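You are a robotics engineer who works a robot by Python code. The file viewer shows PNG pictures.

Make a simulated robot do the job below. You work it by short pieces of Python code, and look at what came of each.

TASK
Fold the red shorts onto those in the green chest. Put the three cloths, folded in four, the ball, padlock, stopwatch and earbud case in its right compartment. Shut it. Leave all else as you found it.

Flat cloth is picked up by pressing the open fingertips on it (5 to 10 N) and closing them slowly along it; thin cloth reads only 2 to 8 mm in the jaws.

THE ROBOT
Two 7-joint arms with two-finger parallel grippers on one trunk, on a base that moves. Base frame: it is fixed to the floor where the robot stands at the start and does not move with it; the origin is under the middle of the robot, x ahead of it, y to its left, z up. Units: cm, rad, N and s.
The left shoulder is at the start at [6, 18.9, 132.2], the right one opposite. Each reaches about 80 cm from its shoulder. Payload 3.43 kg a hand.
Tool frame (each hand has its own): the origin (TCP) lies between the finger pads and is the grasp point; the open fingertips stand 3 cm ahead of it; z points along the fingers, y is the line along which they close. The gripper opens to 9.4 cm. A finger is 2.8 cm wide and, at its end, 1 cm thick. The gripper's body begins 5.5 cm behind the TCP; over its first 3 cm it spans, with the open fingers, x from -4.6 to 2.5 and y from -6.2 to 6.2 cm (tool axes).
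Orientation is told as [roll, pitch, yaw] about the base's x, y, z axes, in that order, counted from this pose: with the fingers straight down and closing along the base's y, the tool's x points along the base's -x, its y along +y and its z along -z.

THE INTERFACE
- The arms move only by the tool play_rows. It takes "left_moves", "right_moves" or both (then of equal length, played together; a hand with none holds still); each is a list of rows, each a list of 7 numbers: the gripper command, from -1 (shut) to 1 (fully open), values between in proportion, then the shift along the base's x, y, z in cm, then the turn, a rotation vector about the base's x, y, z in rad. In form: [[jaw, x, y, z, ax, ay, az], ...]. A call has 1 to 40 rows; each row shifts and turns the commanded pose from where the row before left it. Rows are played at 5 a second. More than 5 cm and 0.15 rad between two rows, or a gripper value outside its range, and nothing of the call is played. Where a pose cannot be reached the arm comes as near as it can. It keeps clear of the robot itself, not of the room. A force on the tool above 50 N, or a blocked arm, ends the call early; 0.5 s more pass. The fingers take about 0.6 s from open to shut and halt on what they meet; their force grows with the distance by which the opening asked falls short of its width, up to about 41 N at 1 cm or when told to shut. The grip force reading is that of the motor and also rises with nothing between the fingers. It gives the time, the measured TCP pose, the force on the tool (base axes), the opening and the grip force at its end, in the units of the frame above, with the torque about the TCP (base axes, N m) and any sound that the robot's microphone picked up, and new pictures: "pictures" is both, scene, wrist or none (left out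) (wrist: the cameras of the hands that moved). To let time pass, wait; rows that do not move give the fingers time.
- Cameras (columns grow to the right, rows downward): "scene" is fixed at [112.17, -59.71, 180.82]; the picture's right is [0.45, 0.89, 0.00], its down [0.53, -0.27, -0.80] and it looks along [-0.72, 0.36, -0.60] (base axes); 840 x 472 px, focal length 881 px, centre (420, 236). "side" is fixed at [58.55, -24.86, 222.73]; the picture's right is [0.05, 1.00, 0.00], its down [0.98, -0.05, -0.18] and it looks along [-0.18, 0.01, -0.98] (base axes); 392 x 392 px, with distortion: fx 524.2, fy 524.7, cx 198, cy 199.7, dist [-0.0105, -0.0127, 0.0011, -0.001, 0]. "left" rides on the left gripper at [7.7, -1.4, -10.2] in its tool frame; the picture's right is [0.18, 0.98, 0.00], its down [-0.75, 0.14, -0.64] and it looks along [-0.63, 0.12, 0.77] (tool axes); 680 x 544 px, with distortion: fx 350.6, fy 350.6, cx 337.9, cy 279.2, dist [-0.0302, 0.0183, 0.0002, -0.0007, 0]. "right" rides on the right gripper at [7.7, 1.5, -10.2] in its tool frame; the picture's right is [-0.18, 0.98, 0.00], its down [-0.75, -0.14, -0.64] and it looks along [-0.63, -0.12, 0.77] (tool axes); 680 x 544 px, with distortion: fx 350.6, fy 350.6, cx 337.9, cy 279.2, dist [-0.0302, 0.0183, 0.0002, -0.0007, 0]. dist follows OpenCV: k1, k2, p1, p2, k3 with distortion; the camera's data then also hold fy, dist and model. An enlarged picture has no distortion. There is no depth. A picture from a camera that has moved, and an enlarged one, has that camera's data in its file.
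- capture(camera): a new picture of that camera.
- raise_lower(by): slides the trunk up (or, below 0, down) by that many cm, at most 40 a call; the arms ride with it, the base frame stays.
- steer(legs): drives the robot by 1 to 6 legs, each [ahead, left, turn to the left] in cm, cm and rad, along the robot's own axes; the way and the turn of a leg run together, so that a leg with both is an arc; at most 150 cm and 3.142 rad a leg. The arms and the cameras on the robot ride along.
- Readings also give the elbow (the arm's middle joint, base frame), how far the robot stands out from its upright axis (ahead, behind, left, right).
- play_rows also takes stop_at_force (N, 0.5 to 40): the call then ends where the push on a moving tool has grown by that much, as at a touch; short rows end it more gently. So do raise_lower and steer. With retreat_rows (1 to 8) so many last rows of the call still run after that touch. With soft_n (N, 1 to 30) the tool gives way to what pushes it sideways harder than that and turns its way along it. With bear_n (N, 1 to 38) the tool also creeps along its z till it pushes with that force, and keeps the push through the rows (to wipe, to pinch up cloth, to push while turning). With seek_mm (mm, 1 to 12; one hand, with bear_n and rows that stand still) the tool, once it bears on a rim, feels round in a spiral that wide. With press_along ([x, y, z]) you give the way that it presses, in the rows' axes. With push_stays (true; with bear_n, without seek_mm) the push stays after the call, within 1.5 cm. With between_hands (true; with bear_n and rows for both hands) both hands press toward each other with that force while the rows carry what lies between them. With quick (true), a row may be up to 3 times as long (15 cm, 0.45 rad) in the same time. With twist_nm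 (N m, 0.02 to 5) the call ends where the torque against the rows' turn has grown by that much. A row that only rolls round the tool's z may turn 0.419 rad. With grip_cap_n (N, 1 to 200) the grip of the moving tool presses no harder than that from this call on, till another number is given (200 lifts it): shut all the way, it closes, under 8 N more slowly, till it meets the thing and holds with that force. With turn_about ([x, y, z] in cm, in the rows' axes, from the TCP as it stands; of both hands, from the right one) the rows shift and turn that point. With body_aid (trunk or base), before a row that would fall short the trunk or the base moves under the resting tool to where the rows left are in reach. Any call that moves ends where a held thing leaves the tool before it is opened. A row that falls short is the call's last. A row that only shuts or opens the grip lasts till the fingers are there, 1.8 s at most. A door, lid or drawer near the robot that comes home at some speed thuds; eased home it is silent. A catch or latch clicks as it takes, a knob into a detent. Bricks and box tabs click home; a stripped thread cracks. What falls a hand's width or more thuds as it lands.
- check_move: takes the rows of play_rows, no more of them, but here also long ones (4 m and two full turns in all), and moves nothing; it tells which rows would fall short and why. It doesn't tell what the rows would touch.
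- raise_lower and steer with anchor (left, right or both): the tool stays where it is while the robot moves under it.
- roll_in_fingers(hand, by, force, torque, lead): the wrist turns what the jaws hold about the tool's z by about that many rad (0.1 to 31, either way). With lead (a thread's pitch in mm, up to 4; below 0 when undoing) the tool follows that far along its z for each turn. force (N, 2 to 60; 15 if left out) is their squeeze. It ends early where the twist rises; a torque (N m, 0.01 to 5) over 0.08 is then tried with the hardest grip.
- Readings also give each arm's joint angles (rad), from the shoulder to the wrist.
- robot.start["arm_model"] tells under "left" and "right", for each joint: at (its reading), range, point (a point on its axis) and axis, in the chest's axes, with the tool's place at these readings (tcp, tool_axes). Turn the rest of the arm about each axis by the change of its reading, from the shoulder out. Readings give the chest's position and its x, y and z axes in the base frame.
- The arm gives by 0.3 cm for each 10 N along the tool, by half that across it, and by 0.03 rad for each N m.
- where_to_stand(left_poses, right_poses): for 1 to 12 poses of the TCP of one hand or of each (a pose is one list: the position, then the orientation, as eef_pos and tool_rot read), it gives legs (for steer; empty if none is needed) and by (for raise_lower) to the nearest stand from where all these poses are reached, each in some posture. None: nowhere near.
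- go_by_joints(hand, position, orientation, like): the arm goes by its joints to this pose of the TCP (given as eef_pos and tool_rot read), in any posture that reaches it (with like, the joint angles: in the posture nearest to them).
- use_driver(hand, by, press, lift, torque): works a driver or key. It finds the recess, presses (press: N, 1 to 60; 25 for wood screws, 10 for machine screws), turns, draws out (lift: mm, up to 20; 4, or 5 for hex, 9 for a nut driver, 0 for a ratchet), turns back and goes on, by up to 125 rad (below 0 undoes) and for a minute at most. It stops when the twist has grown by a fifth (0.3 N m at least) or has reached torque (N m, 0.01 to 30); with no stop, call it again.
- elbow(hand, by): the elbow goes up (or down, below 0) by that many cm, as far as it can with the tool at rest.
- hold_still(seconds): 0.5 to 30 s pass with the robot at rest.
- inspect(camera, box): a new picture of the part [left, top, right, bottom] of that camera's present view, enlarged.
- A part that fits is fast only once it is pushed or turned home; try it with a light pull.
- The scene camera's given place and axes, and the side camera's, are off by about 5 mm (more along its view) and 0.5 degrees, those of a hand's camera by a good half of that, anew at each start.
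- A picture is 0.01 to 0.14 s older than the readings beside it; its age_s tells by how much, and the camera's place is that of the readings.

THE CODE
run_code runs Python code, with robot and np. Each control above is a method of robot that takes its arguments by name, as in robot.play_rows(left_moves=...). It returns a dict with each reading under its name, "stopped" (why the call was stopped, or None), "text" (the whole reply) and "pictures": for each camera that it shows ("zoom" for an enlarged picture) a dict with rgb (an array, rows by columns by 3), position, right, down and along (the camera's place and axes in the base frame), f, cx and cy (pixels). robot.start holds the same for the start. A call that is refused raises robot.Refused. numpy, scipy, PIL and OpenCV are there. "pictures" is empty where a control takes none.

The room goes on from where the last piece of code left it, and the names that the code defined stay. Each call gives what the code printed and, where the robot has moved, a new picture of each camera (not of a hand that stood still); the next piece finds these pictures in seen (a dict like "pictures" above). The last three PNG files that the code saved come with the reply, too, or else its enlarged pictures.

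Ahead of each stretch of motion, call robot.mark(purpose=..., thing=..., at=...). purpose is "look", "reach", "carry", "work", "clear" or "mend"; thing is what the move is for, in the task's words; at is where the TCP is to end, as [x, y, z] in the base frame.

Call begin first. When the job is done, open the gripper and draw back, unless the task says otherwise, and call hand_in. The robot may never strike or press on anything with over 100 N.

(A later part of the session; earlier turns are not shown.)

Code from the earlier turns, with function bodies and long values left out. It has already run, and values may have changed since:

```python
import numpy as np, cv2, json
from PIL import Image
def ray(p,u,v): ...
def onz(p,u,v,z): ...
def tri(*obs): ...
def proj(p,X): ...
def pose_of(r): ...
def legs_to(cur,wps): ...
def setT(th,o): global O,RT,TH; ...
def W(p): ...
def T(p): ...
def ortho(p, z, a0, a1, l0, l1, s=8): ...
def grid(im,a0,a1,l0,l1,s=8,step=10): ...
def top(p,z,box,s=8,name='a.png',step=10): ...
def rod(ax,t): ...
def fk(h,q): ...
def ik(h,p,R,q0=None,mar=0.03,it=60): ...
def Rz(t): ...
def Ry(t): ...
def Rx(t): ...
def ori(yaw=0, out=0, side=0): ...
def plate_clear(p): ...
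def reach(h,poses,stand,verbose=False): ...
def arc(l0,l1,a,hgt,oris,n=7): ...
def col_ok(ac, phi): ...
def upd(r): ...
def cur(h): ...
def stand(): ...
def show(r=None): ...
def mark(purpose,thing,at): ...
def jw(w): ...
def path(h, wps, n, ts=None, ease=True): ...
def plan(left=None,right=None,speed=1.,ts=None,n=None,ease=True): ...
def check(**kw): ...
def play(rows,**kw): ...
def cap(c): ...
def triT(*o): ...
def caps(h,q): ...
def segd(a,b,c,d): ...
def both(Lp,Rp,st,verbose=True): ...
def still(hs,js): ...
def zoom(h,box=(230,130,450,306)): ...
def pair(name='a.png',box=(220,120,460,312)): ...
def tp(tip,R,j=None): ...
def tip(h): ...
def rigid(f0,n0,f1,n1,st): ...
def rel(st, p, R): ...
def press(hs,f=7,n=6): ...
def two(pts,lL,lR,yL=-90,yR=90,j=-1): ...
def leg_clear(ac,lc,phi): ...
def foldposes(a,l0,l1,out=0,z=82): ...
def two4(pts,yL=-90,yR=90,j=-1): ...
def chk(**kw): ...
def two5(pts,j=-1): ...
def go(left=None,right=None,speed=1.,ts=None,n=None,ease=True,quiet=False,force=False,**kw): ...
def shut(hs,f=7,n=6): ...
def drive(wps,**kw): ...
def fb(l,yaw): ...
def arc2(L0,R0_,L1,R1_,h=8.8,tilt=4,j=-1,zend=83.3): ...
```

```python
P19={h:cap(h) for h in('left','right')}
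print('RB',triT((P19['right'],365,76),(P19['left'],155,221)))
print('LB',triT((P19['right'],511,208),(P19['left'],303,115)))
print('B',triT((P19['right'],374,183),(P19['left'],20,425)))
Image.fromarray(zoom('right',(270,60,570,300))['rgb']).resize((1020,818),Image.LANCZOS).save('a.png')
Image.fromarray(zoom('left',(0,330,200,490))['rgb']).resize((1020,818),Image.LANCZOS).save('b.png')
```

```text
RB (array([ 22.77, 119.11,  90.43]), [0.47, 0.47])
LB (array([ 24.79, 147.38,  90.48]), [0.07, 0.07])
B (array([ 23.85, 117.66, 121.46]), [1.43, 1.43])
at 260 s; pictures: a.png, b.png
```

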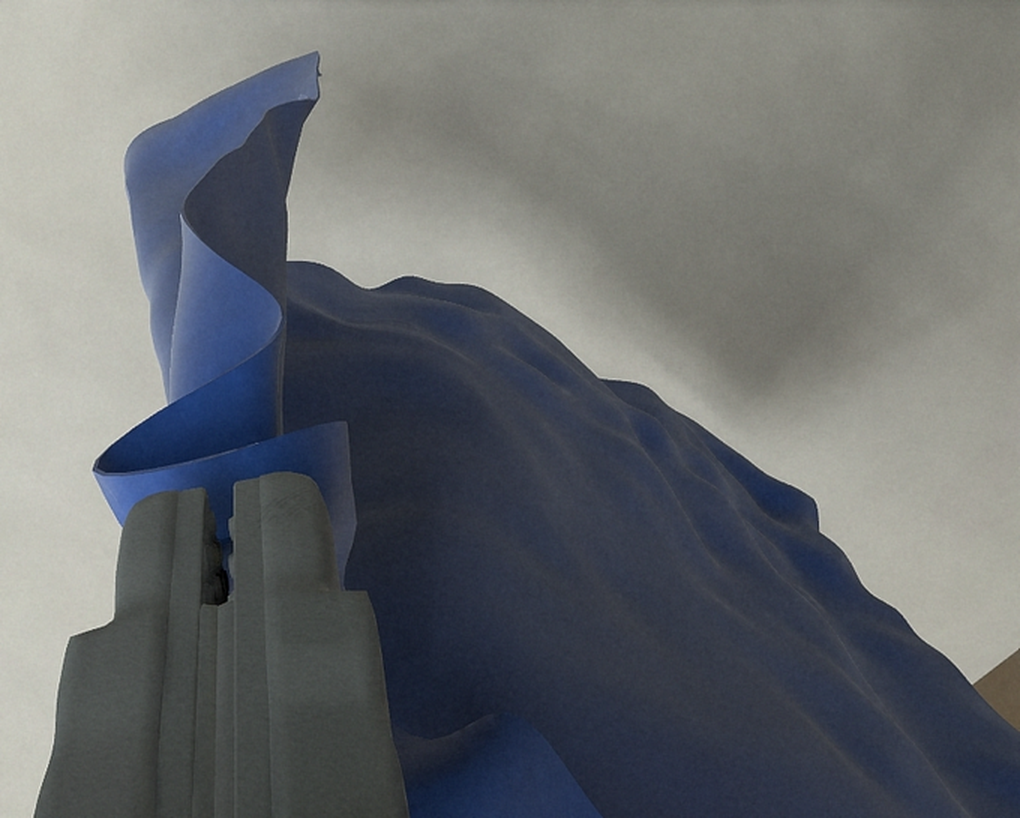

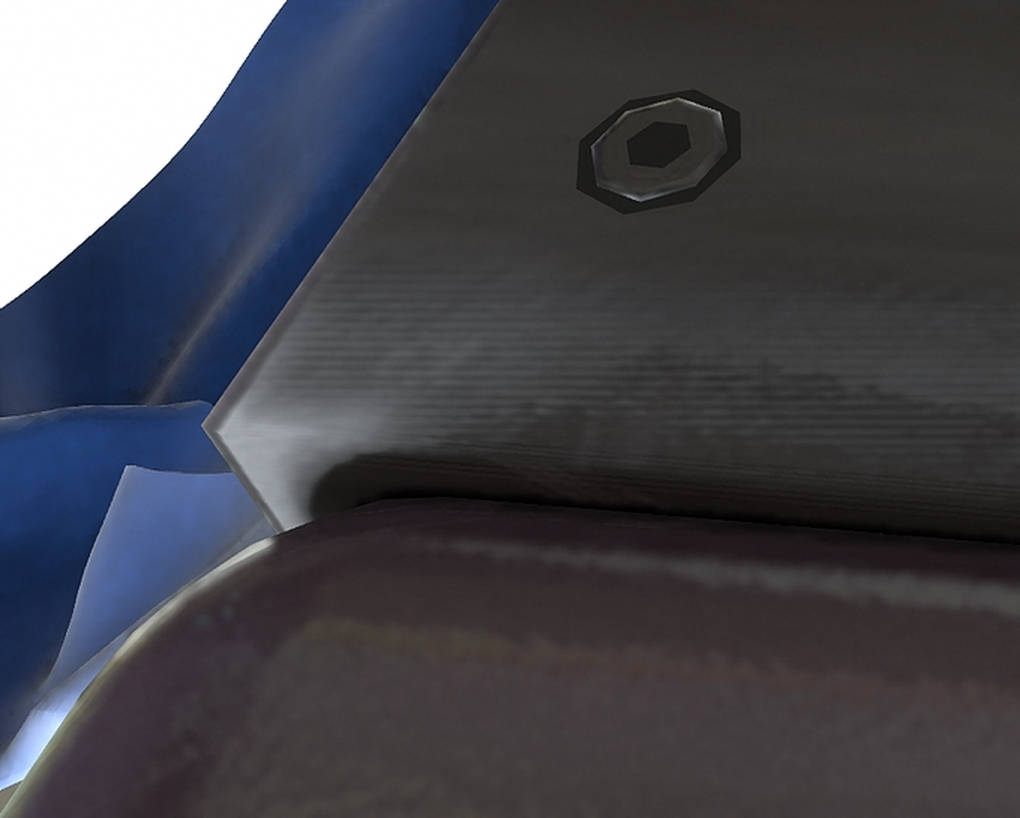

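```python
mark('work','blue cloth',[-4,153.3,127])
r=go(left=[([17.5,153.2,127],ori(-75),-1)],right=[([17.5,117.0,120.5],ori(70),-1)],speed=.7)
r=drive([(-34,135,0)])
P20={h:cap(h) for h in('left','right')}
```

```text
t 262.0 stopped None stand [-12.45 135.03  -1.18 137.47]
  left [ 17.38 153.26 127.05] dir [ 0.01  0.   -1.  ] y [0.97 0.25 0.01] w 0.12 grip 33.4 F [ 0.1   0.01 -0.8 ] q [-0.01  0.08  0.01  2.5  -0.    0.54 -1.29]
  right [ 17.44 116.95 120.56] dir [ 0.  0. -1.] y [-0.94  0.34 -0.  ] w 0.18 grip 21.4 F [-0.58 -0.18  0.2 ] q [-0.06  0.08  0.42  2.31  0.01  0.33 -1.19]
  > left joints allow a turn about the tool's z of: [1.745, -4.189]
  > right joints allow a turn about the tool's z of: [4.189, -1.745]
  > stops so far: 1
t 264.1 stopped None stand [-34.05 134.79   0.25 137.46]
  left [ -4.69 153.66 127.09] dir [ 0.01  0.   -1.  ] y [0.96 0.27 0.01] w 0.12 grip 33.1 F [-0.03  0.2  -0.3 ] q [-0.01  0.08  0.01  2.5  -0.    0.54 -1.29]
  right [ -3.88 117.42 120.63] dir [ 0.01  0.   -1.  ] y [-0.95  0.32 -0.  ] w 0.18 grip 22.1 F [-0.4  -0.06 -0.2 ] q [-0.06  0.08  0.42  2.31  0.01  0.33 -1.19]
  > stops so far: 1
at 264 s; pictures: scene, right, left, side
```

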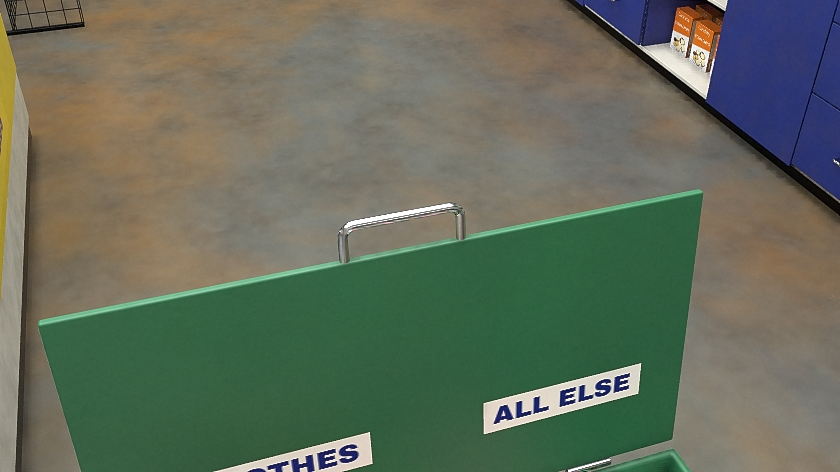

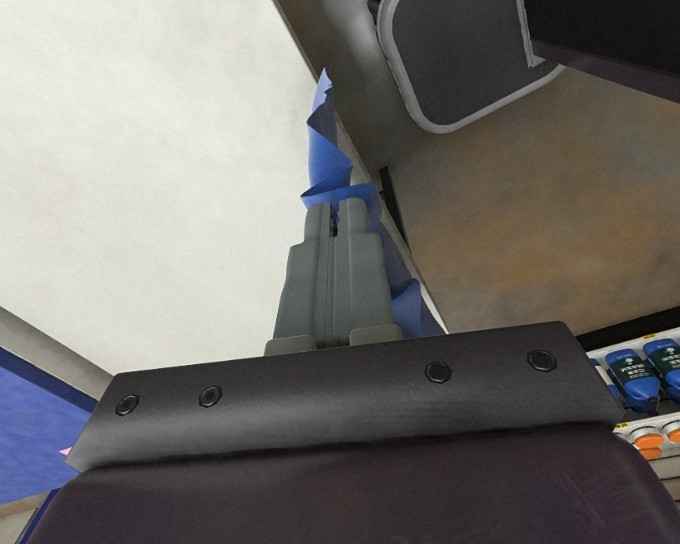

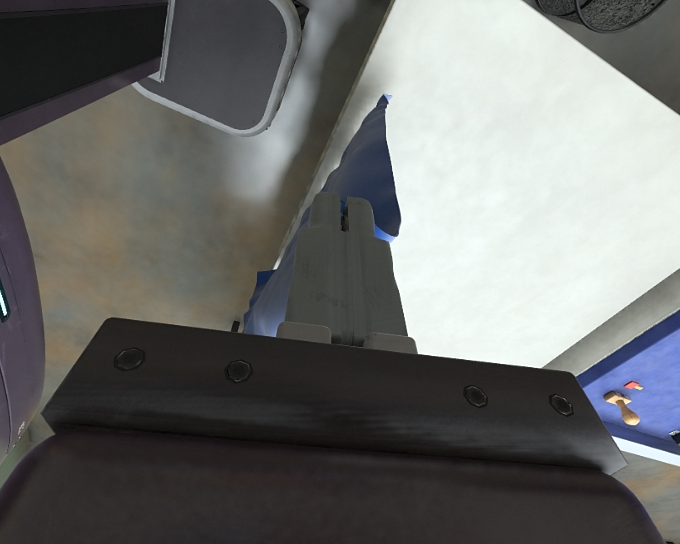

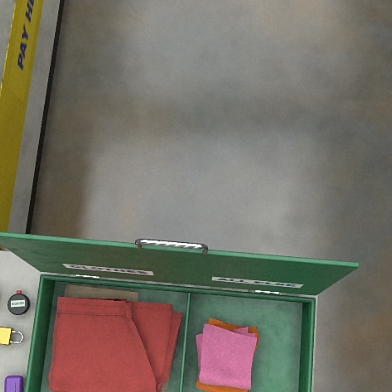

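```python
print('RB',triT((P20['right'],326,67),(P20['left'],258,272)))
for z in (88,90,92): print(z,'LB',T(onz(P20['left'],385,95,z)),'RB',T(onz(P20['right'],326,67,z)))
print('edge',T(onz(P20['left'],394,0,81.7)),T(onz(P20['left'],330,150,81.7)),T(onz(P20['right'],275,0,81.7)))
Image.fromarray(np.hstack([zoom('right',(220,40,460,232))['rgb'],zoom('left',(200,70,500,310))['rgb']])).save('a.png')
```

```text
RB (array([ -2.97, 116.03,  84.64]), [0.04, 0.04])
88 LB [  2.2  153.97  88.  ] RB [ -3.35 115.63  88.  ]
90 LB [  1.77 154.24  90.  ] RB [ -3.56 115.4   90.  ]
92 LB [  1.34 154.51  92.  ] RB [ -3.76 115.16  92.  ]
edge [ -1.06 162.93  81.7 ] [ -0.14 142.38  81.7 ] [ -1.09 108.08  81.7 ]
at 266 s; pictures: a.png
```

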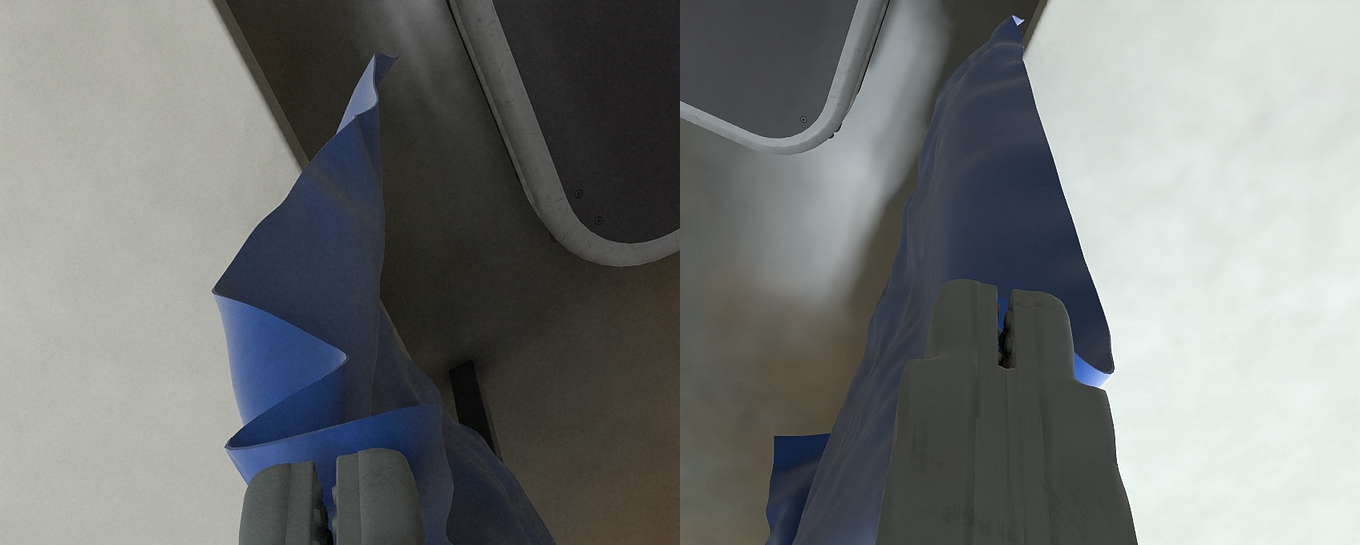

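```python
P21={h:cap(h) for h in('left','right')}
Image.fromarray(np.hstack([P21['right']['rgb'],P21['left']['rgb']])).save('a.png')
zR=zoom('right',(300,30,460,330));zL=zoom('left',(200,60,420,330))
Image.fromarray(np.hstack([zR['rgb'],zL['rgb']])).save('b.png')
```

```text
at 269 s; pictures: a.png, b.png
```

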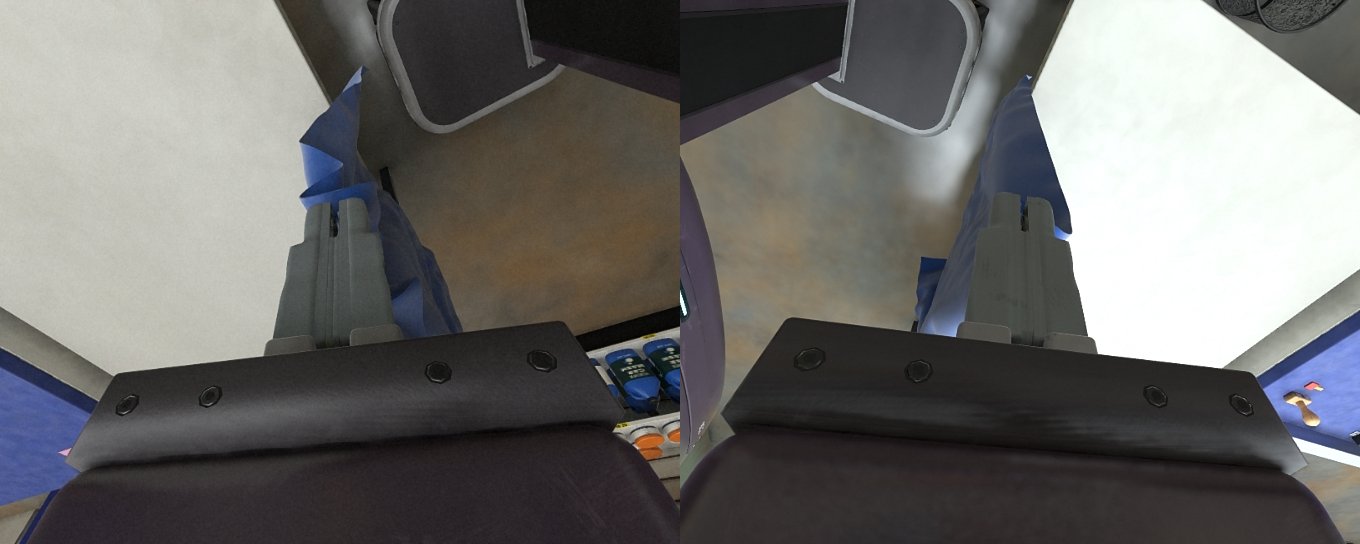

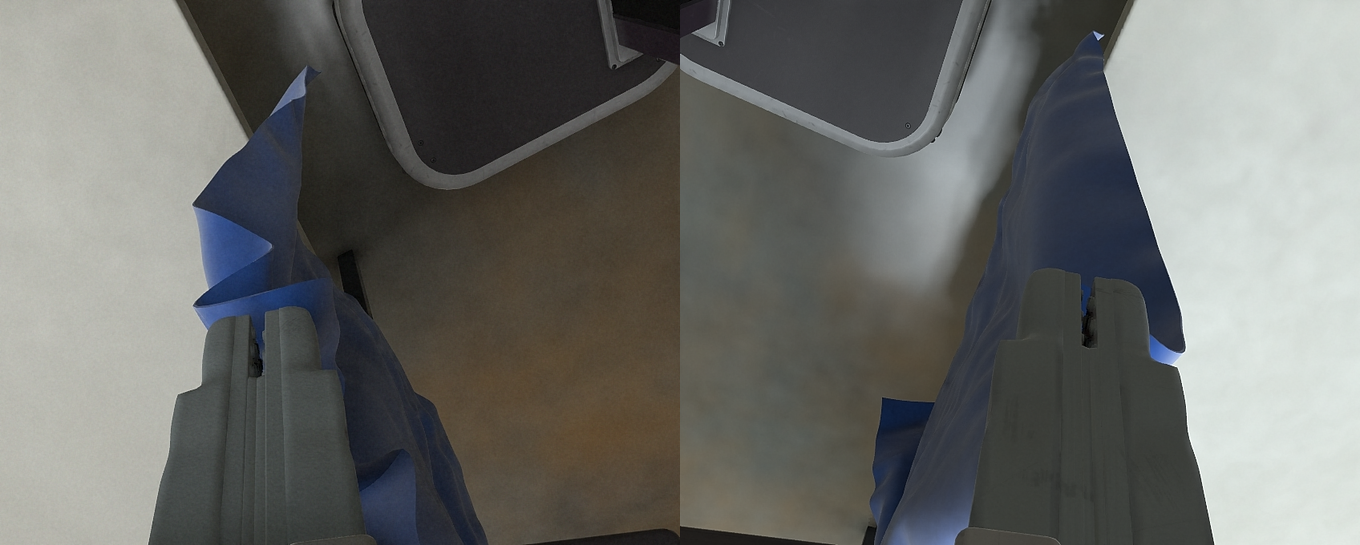

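```python
print('RB',triT((P21['right'],366,69),(P21['left'],241,257)))
print('LB',triT((P21['right'],425,247),(P21['left'],349,76)))
```

```text
RB (array([ -6.74, 118.39,  84.95]), [0.02, 0.02])
LB (array([ -2.32, 152.12,  75.66]), [0.9, 0.9])
at 269 s; pictures: none, as the robot has not moved
```

```python
mark('work','blue cloth',[10,153.7,113.5])
r=go(left=[([-4.3,153.9,125],ori(-105),-1)],right=[([-4.3,117.0,123],ori(100),-1)],speed=.7,quiet=True)
r=upd(robot.raise_lower(by=-12));show()
r=drive([(-21,134.8,0)])
P22={h:cap(h) for h in('left','right')}
_=top(P22['left'],81.8,(-8,25,105,165),16,'a.png',5);_=top(P22['right'],81.8,(-8,25,105,165),16,'b.png',5)
```

```text
t 272.5 stopped None stand [-34.04 134.79   0.25 125.2 ]
  left [ -4.05 153.89 113.03] dir [-0. -0. -1.] y [ 0.97 -0.26  0.  ] w 0.12 grip 33.5 F [ 0.07 -0.5  -0.4 ] q [ 0.01  0.13  0.06  2.48  0.    0.48 -1.84]
  right [ -4.07 117.01 111.  ] dir [-0. -0. -1.] y [-0.99 -0.17  0.  ] w 0.18 grip 21.1 F [-0.24 -0.44 -0.3 ] q [-0.04  0.    0.38  2.32 -0.    0.44 -1.69]
  > stops so far: 1
t 274.3 stopped None stand [-20.71 135.03   0.25 125.19]
  left [  9.35 153.79 112.9 ] dir [-0. -0. -1.] y [ 0.97 -0.26 -0.  ] w 0.12 grip 33.0 F [-0.1  -0.01 -0.6 ] q [ 0.01  0.13  0.06  2.48  0.    0.48 -1.84]
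  right [  9.17 116.93 110.87] dir [-0. -0. -1.] y [-0.99 -0.17  0.  ] w 0.18 grip 20.9 F [-0.52  0.13  0.  ] q [-0.04  0.    0.38  2.32 -0.    0.44 -1.69]
  > stops so far: 1
at 274 s; pictures: scene, right, left, side, a.png, b.png
```

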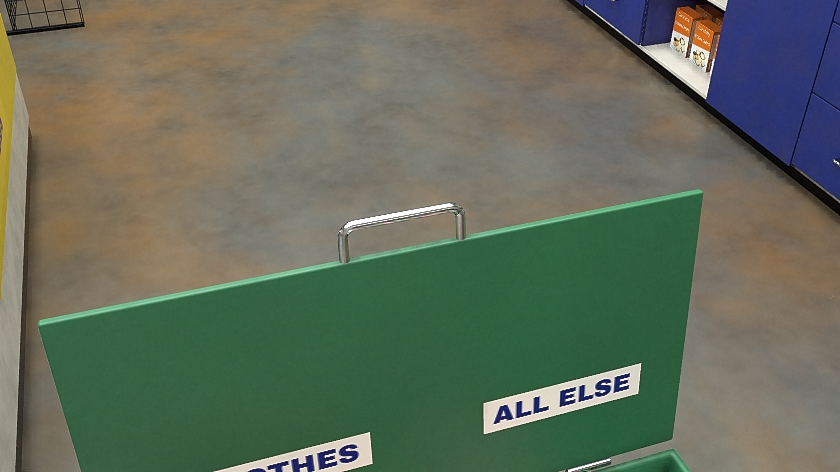

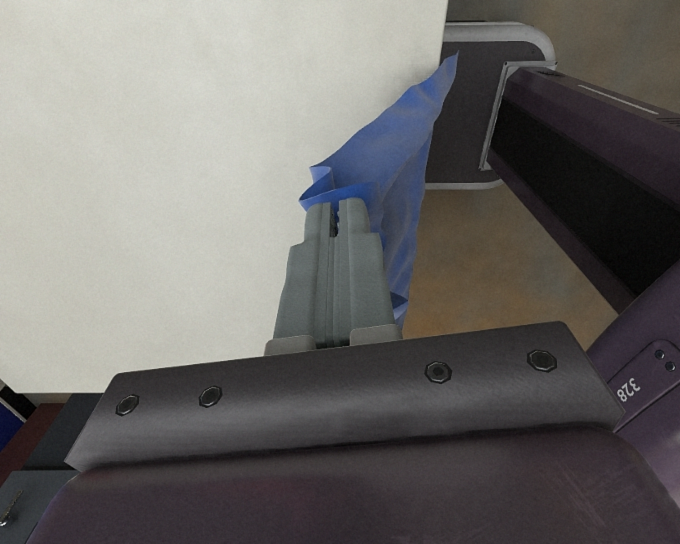

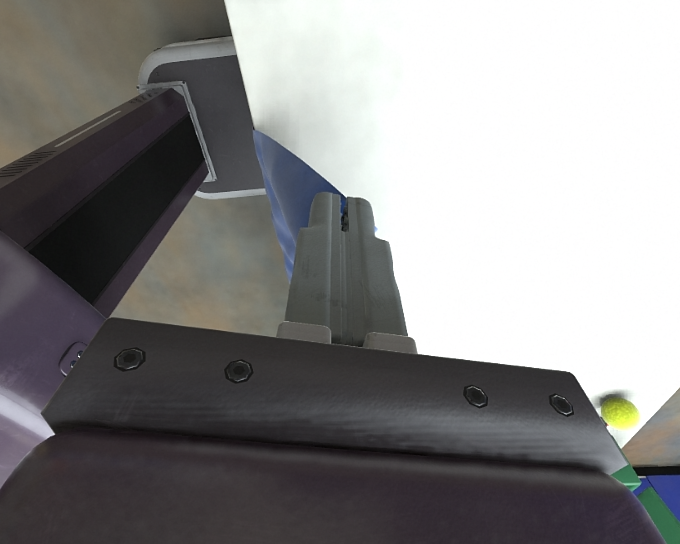

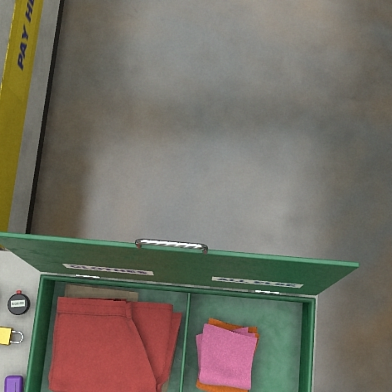

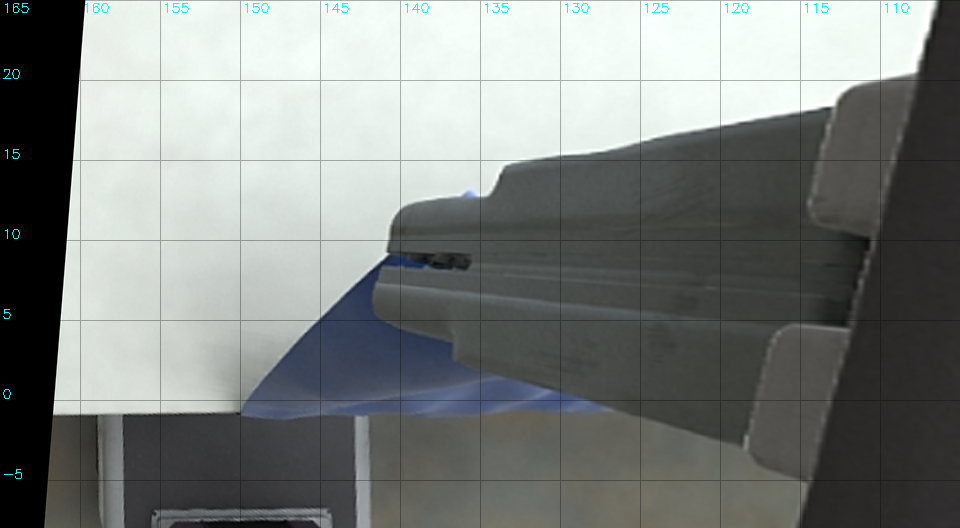

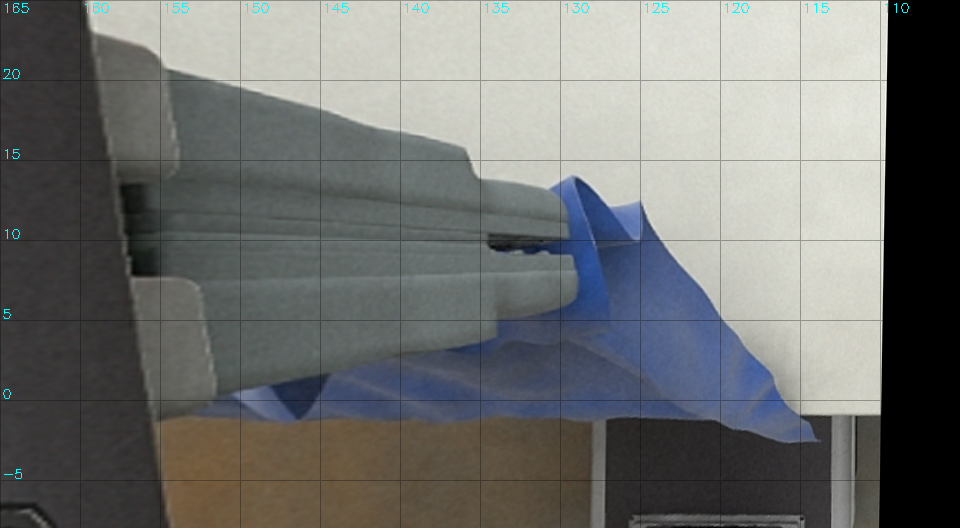

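```python
pts=((19.5,106.5,-112,107),(28,98,-120,113),(34.5,89.5,-126,118),(38.2,83.6,-130,120))
Lw=[tp([a,153.5,z],ori(y1),-1) for a,z,y1,y2 in pts]
Rw=[tp([a-d,116.8,z-e],ori(y2),-1) for (a,z,y1,y2),d,e in zip(pts,(1,1.5,2,2.2),(1.7,1.2,.6,0))]
mark('work','blue cloth',Lw[-1][0])
r=go(left=Lw,right=Rw,speed=.7)
P23={h:cap(h) for h in('left','right')}
_=top(P23['left'],81.8,(-5,48,105,165),14,'a.png',5);_=top(P23['right'],81.8,(-5,48,105,165),14,'b.png',5)
```

```text
t 278.1 stopped None stand [-20.73 135.03   0.25 125.19]
  left [ 38.03 153.49  86.65] dir [ 0.  0. -1.] y [ 0.77 -0.64  0.  ] w 0.12 grip 33.1 F [-0.18 -0.13 -0.3 ] q [-0.01  1.48 -0.05  0.98 -0.    0.72 -2.26]
  right [ 35.75 116.8   86.55] dir [ 0. -0. -1.] y [-0.87 -0.5  -0.  ] w 0.18 grip 21.6 F [-0.7   0.71  0.5 ] q [-0.02  1.31  0.2   1.01 -0.    0.63 -2.07]
  > left joints allow a turn about the tool's z of: [0.698, -5.236]
  > right joints allow a turn about the tool's z of: [5.061, -0.873]
  > stops so far: 1
at 278 s; pictures: scene, right, left, side, a.png, b.png
```

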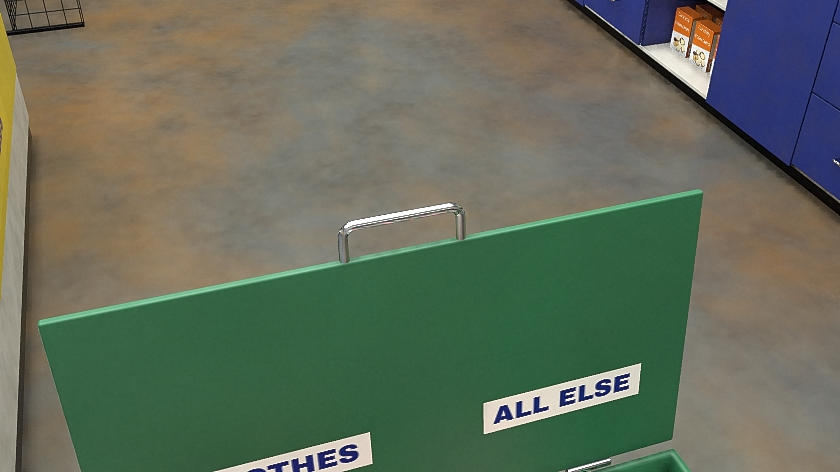

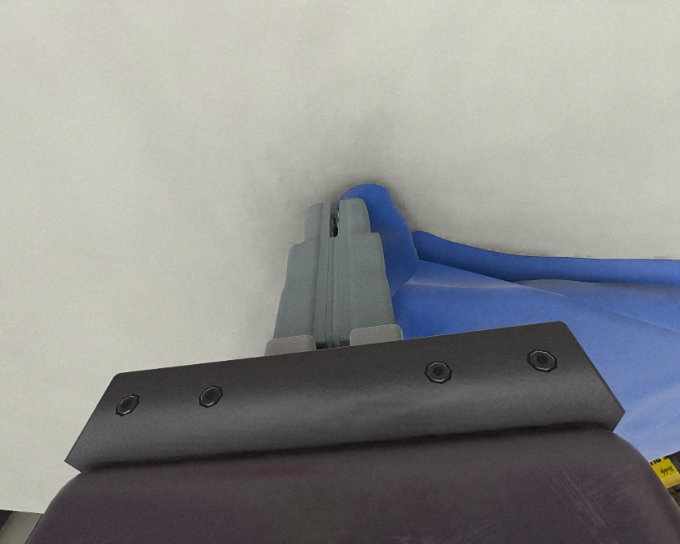

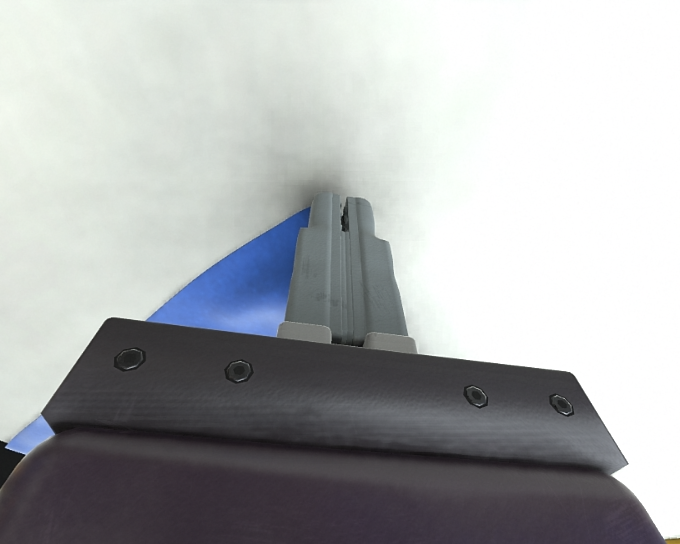

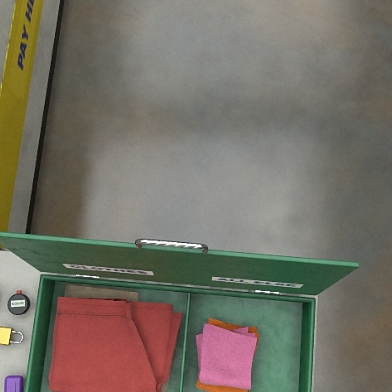

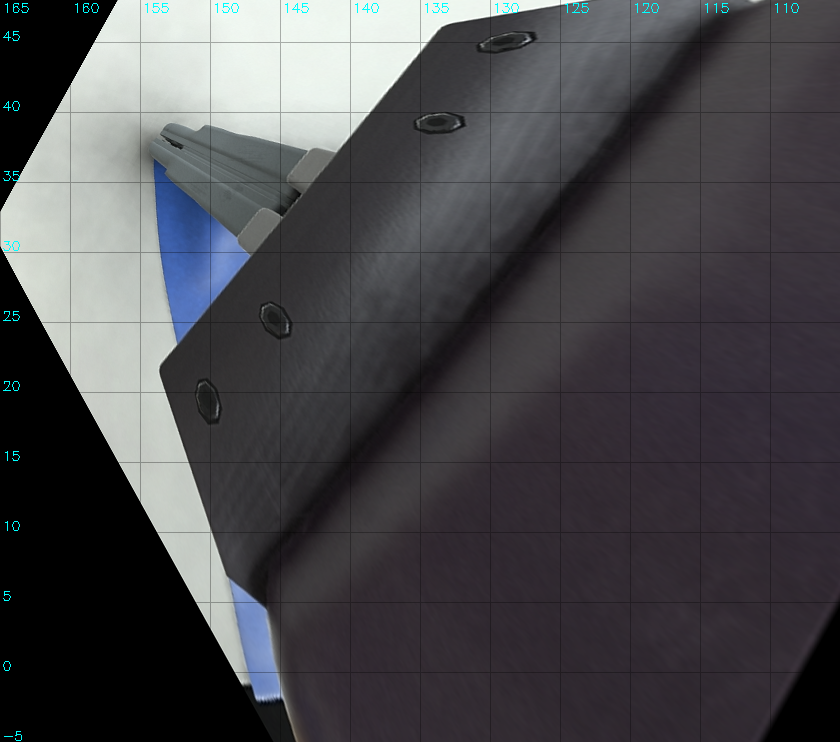

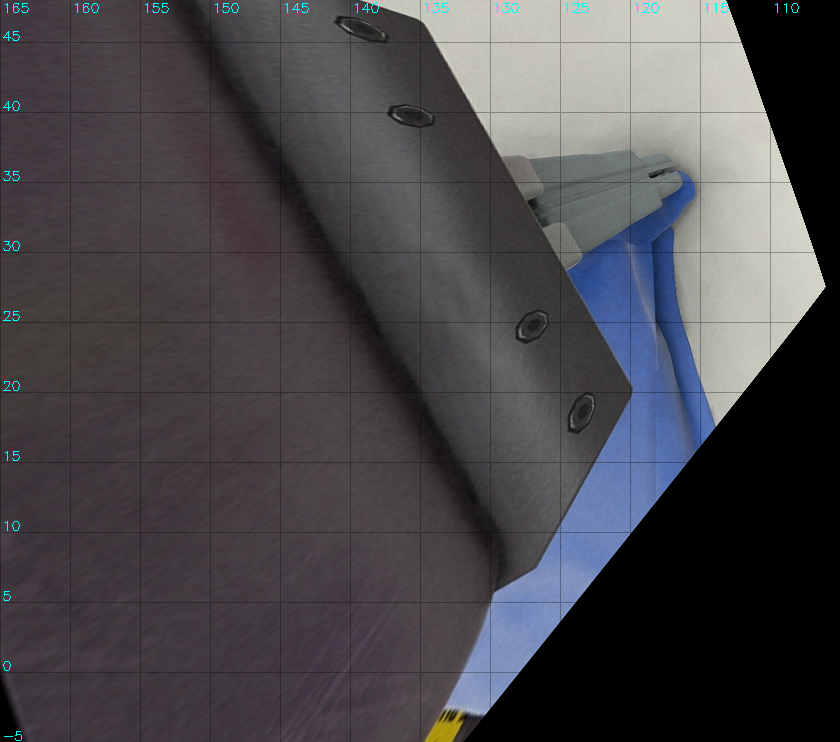

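```python
mark('clear','blue cloth',[34,112,104])
r=go(right=[([36,116.6,87],None,jw(4))],n=3,quiet=True)
r=go(right=[([36.5,115.5,92],ori(115),jw(4)),([33,113,104],ori(90),jw(4))])
P24={h:cap(h) for h in('left','right')}
_=top(P24['right'],82,(-5,55,100,160),14,'a.png',5)
Image.fromarray(zoom('right',(150,80,530,384))['rgb']).resize((1020,818),Image.LANCZOS).save('b.png')
```

```text
t 280.7 stopped None stand [-20.73 135.03   0.25 125.18]
  left [ 38.05 153.49  86.65] dir [ 0.  0. -1.] y [ 0.77 -0.64  0.  ] w 0.12 grip 33.4 F [-0.1  -0.01 -0.3 ] q [-0.01  1.49 -0.05  0.98 -0.    0.72 -2.26]
  right [ 32.98 112.91 104.06] dir [ 0.01  0.   -1.  ] y [-1.   -0.   -0.01] w 3.99 grip 0.1 F [-0.3  -0.04 -0.5 ] q [ 0.07  0.78  0.23  1.39  0.    0.74 -1.64]
  > right joints allow a turn about the tool's z of: [4.538, -1.222]
  > stops so far: 1
at 281 s; pictures: scene, right, side, a.png, b.png
```

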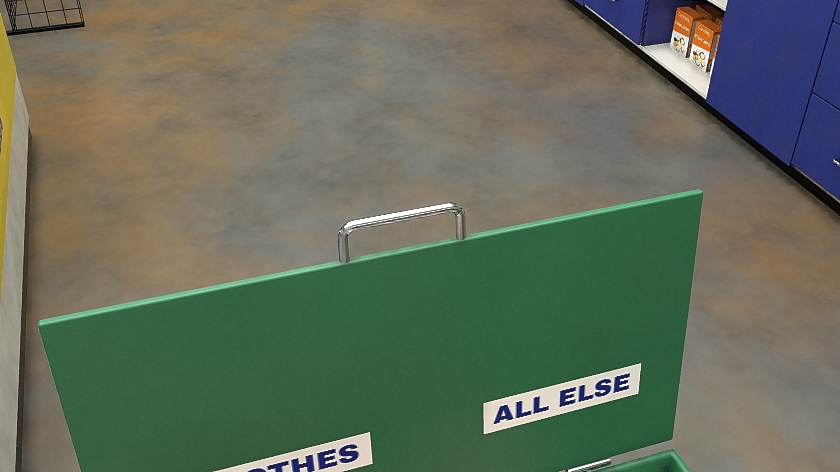

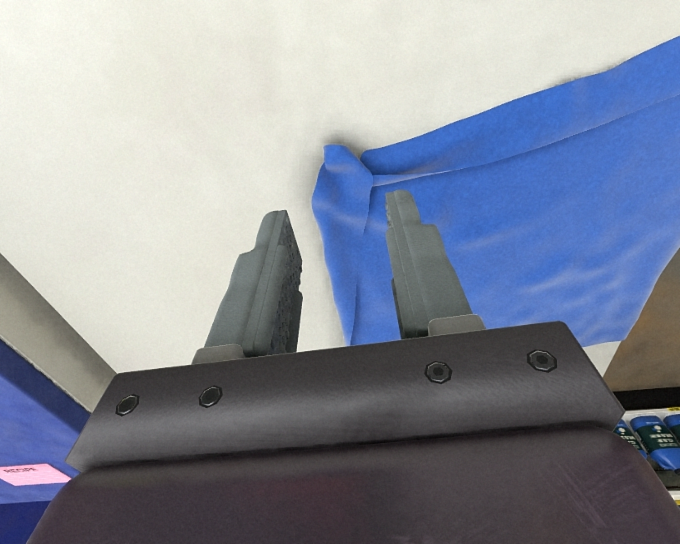

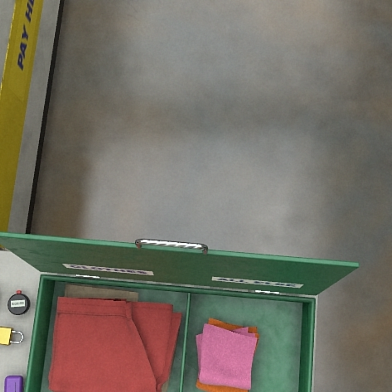

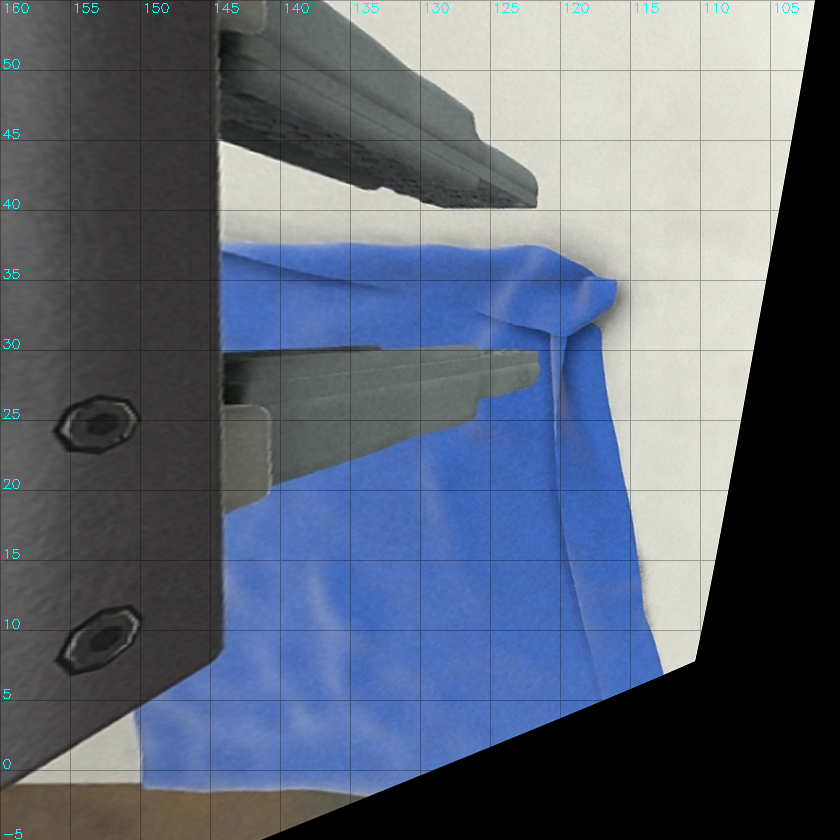

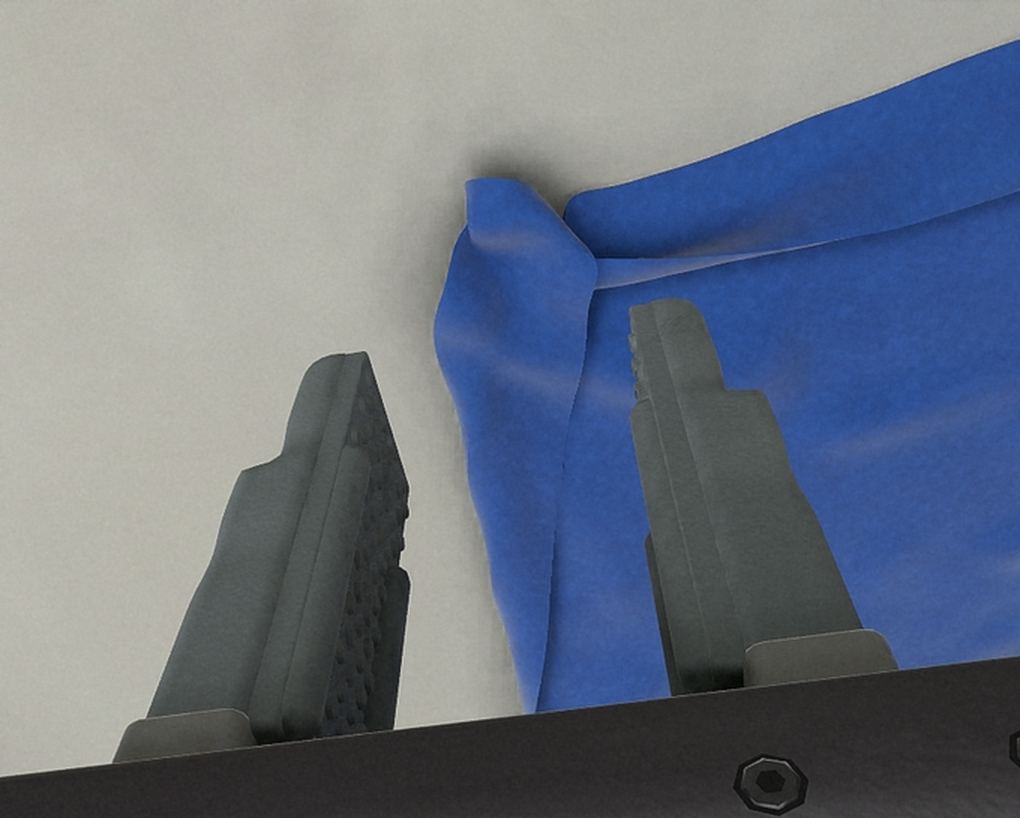

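```python
zb=zoom('right',(300,130,420,226));Image.fromarray(zb['rgb']).resize((1020,818),Image.LANCZOS).save('a.png')
_=top(zb,83,(24,42,112,130),45,'b.png',2)
```

```text
at 281 s; pictures: a.png, b.png
```

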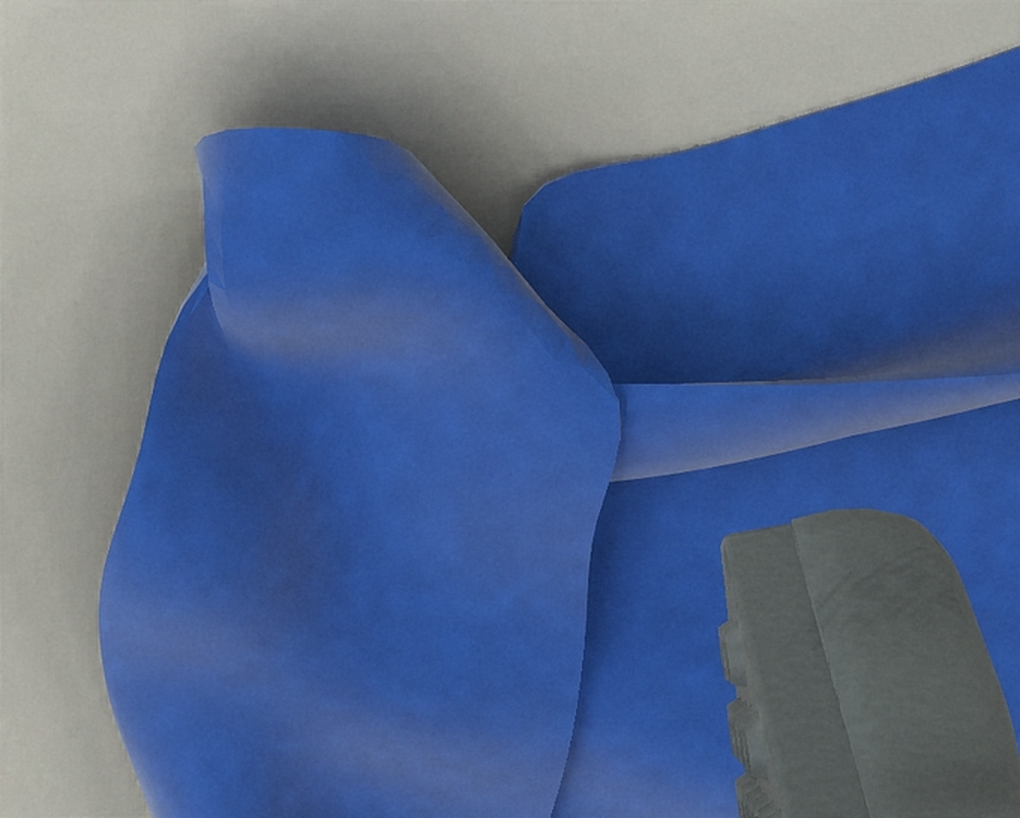

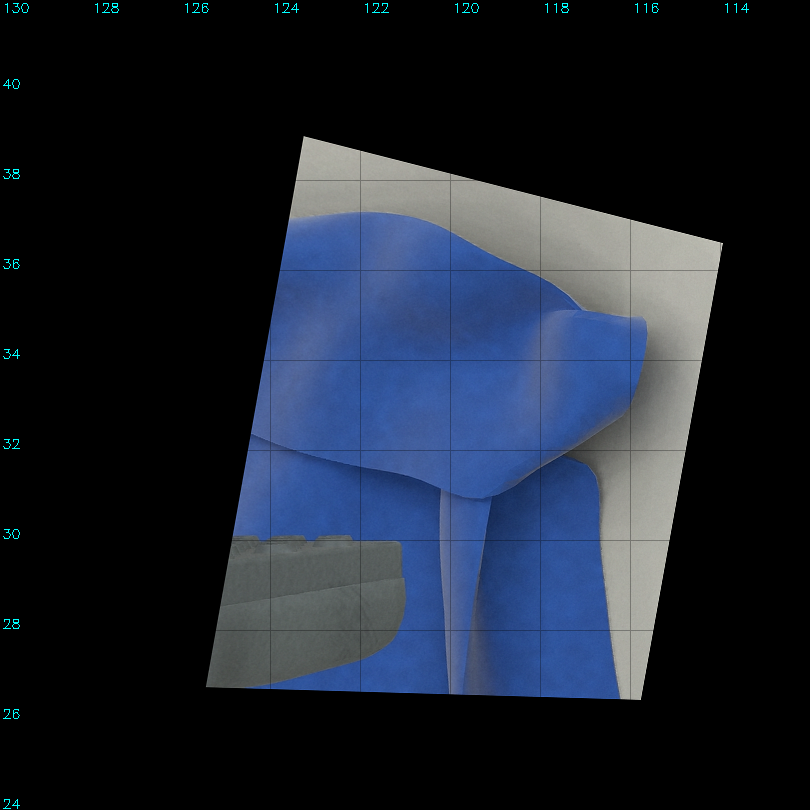

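```python
Lw=[tp([46.3,158.5,83.4],ori(-130,20),-1)];Rw=[([16,112,103],ori(90),jw(4))]
mark('work','blue cloth',Lw[-1][0])
r=go(left=Lw,right=Rw,n=10)
P25={h:cap(h) for h in('left','right')}
_=top(P25['right'],81.9,(-8,55,100,160),14,'a.png',5)
```

```text
t 283.1 stopped None stand [-20.73 135.03   0.25 125.18]
  left [ 45.27 158.53  86.17] dir [ 0.34 -0.   -0.94] y [ 0.72 -0.65  0.26] w 0.12 grip 32.9 F [-0.59 -0.08 -1.1 ] q [ 0.09  1.56 -0.05  0.86  0.08  0.42 -2.44]
  right [ 15.99 112.04 103.01] dir [-0.01  0.   -1.  ] y [-1.    0.    0.01] w 3.99 grip 0.1 F [-0.96 -0.34 -0.3 ] q [ 0.13  0.34  0.49  2.   -0.    0.32 -1.69]
  > left joints allow a turn about the tool's z of: [0.524, -5.411]
  > right joints allow a turn about the tool's z of: [4.712, -1.222]
  > stops so far: 1
at 283 s; pictures: scene, right, left, side, a.png
```

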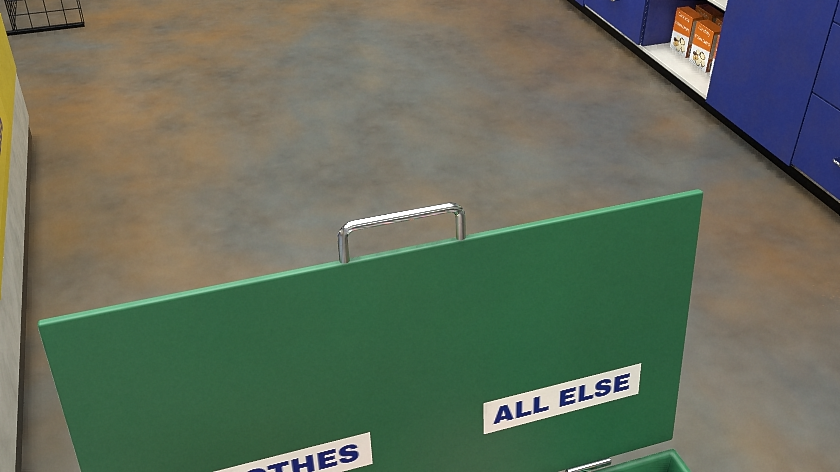

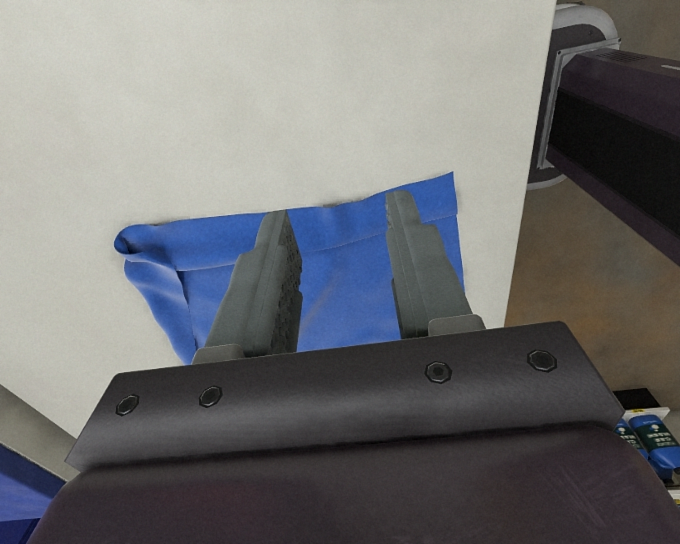

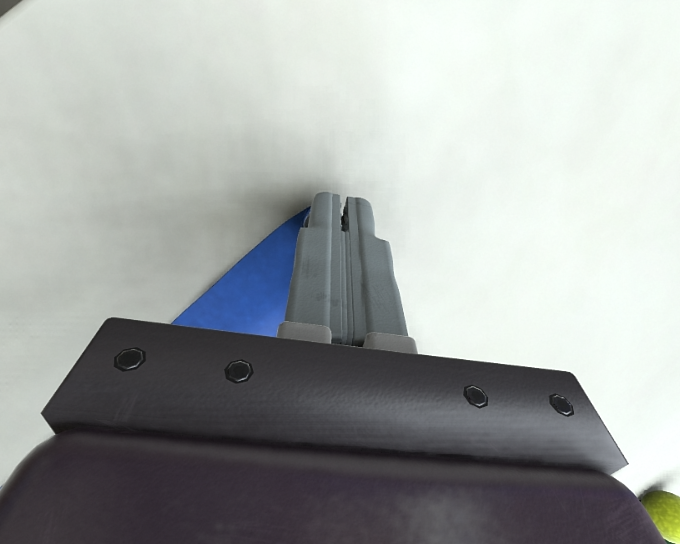

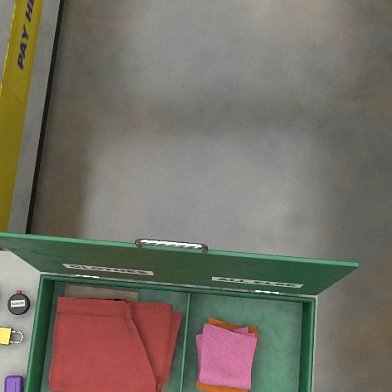

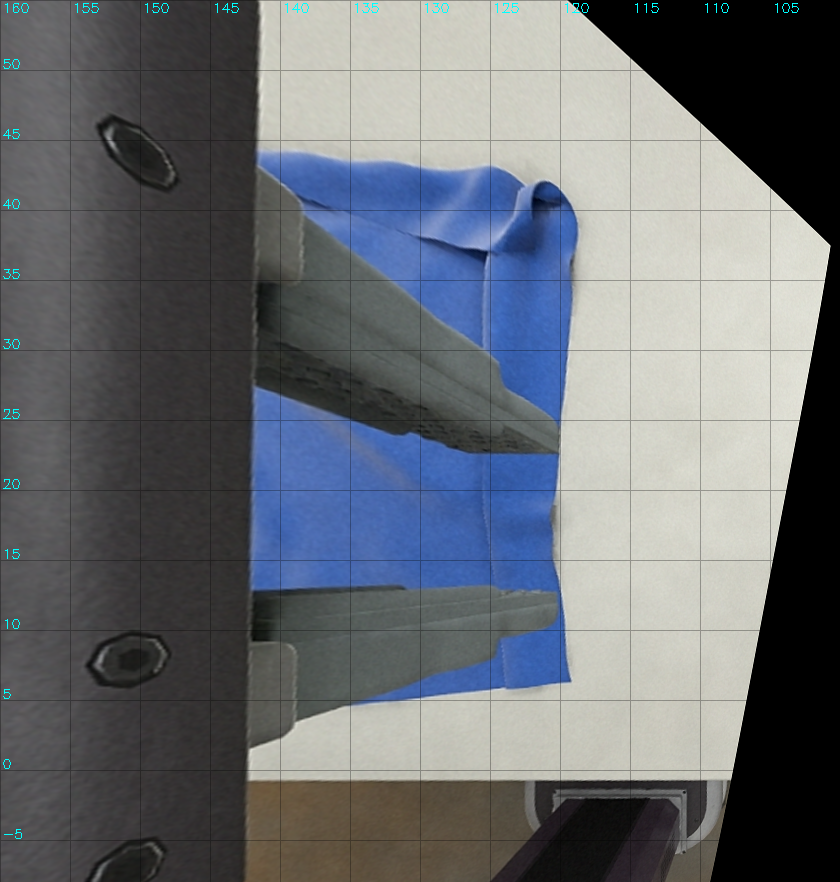

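```python
mark('clear','blue cloth',[16,159,100])
r=go(left=[tp([46.3,158.7,84],ori(-130,20),jw(3.5))],n=3,quiet=True)
r=go(left=[tp([44,160,90],ori(-122,15),jw(3.8)),([20,158,100],ori(-90),jw(4))],right=[([18,113,98],ori(90),jw(4))],quiet=True)
mark('reach','blue cloth',[8,161,100])
r=drive([(-32.5,138.5,0)])
P26={h:cap(h) for h in('left','right')}
_=top(P26['left'],81.8,(-5,55,112,172),14,'a.png',5)
zb=zoom('right',(220,60,460,252));_=top(zb,81.9,(-2,16,113,133),45,'b.png',2)
```

```text
t 288.4 stopped None stand [-32.8  138.34  -0.38 125.21]
  left [  7.94 161.42 100.1 ] dir [ 0. -0. -1.] y [ 1. -0.  0.] w 3.84 grip 0.0 F [-0.23  0.17 -0.3 ] q [ 0.12  0.62  0.26  1.97 -0.    0.29 -1.7 ]
  right [  5.81 116.4   98.09] dir [ 0. -0. -1.] y [-1.  0. -0.] w 3.99 grip 0.1 F [-0.4  -0.06 -0.1 ] q [ 0.09  0.5   0.53  1.88 -0.    0.22 -1.66]
  > stops so far: 1
at 288 s; pictures: scene, right, left, side, a.png, b.png
```

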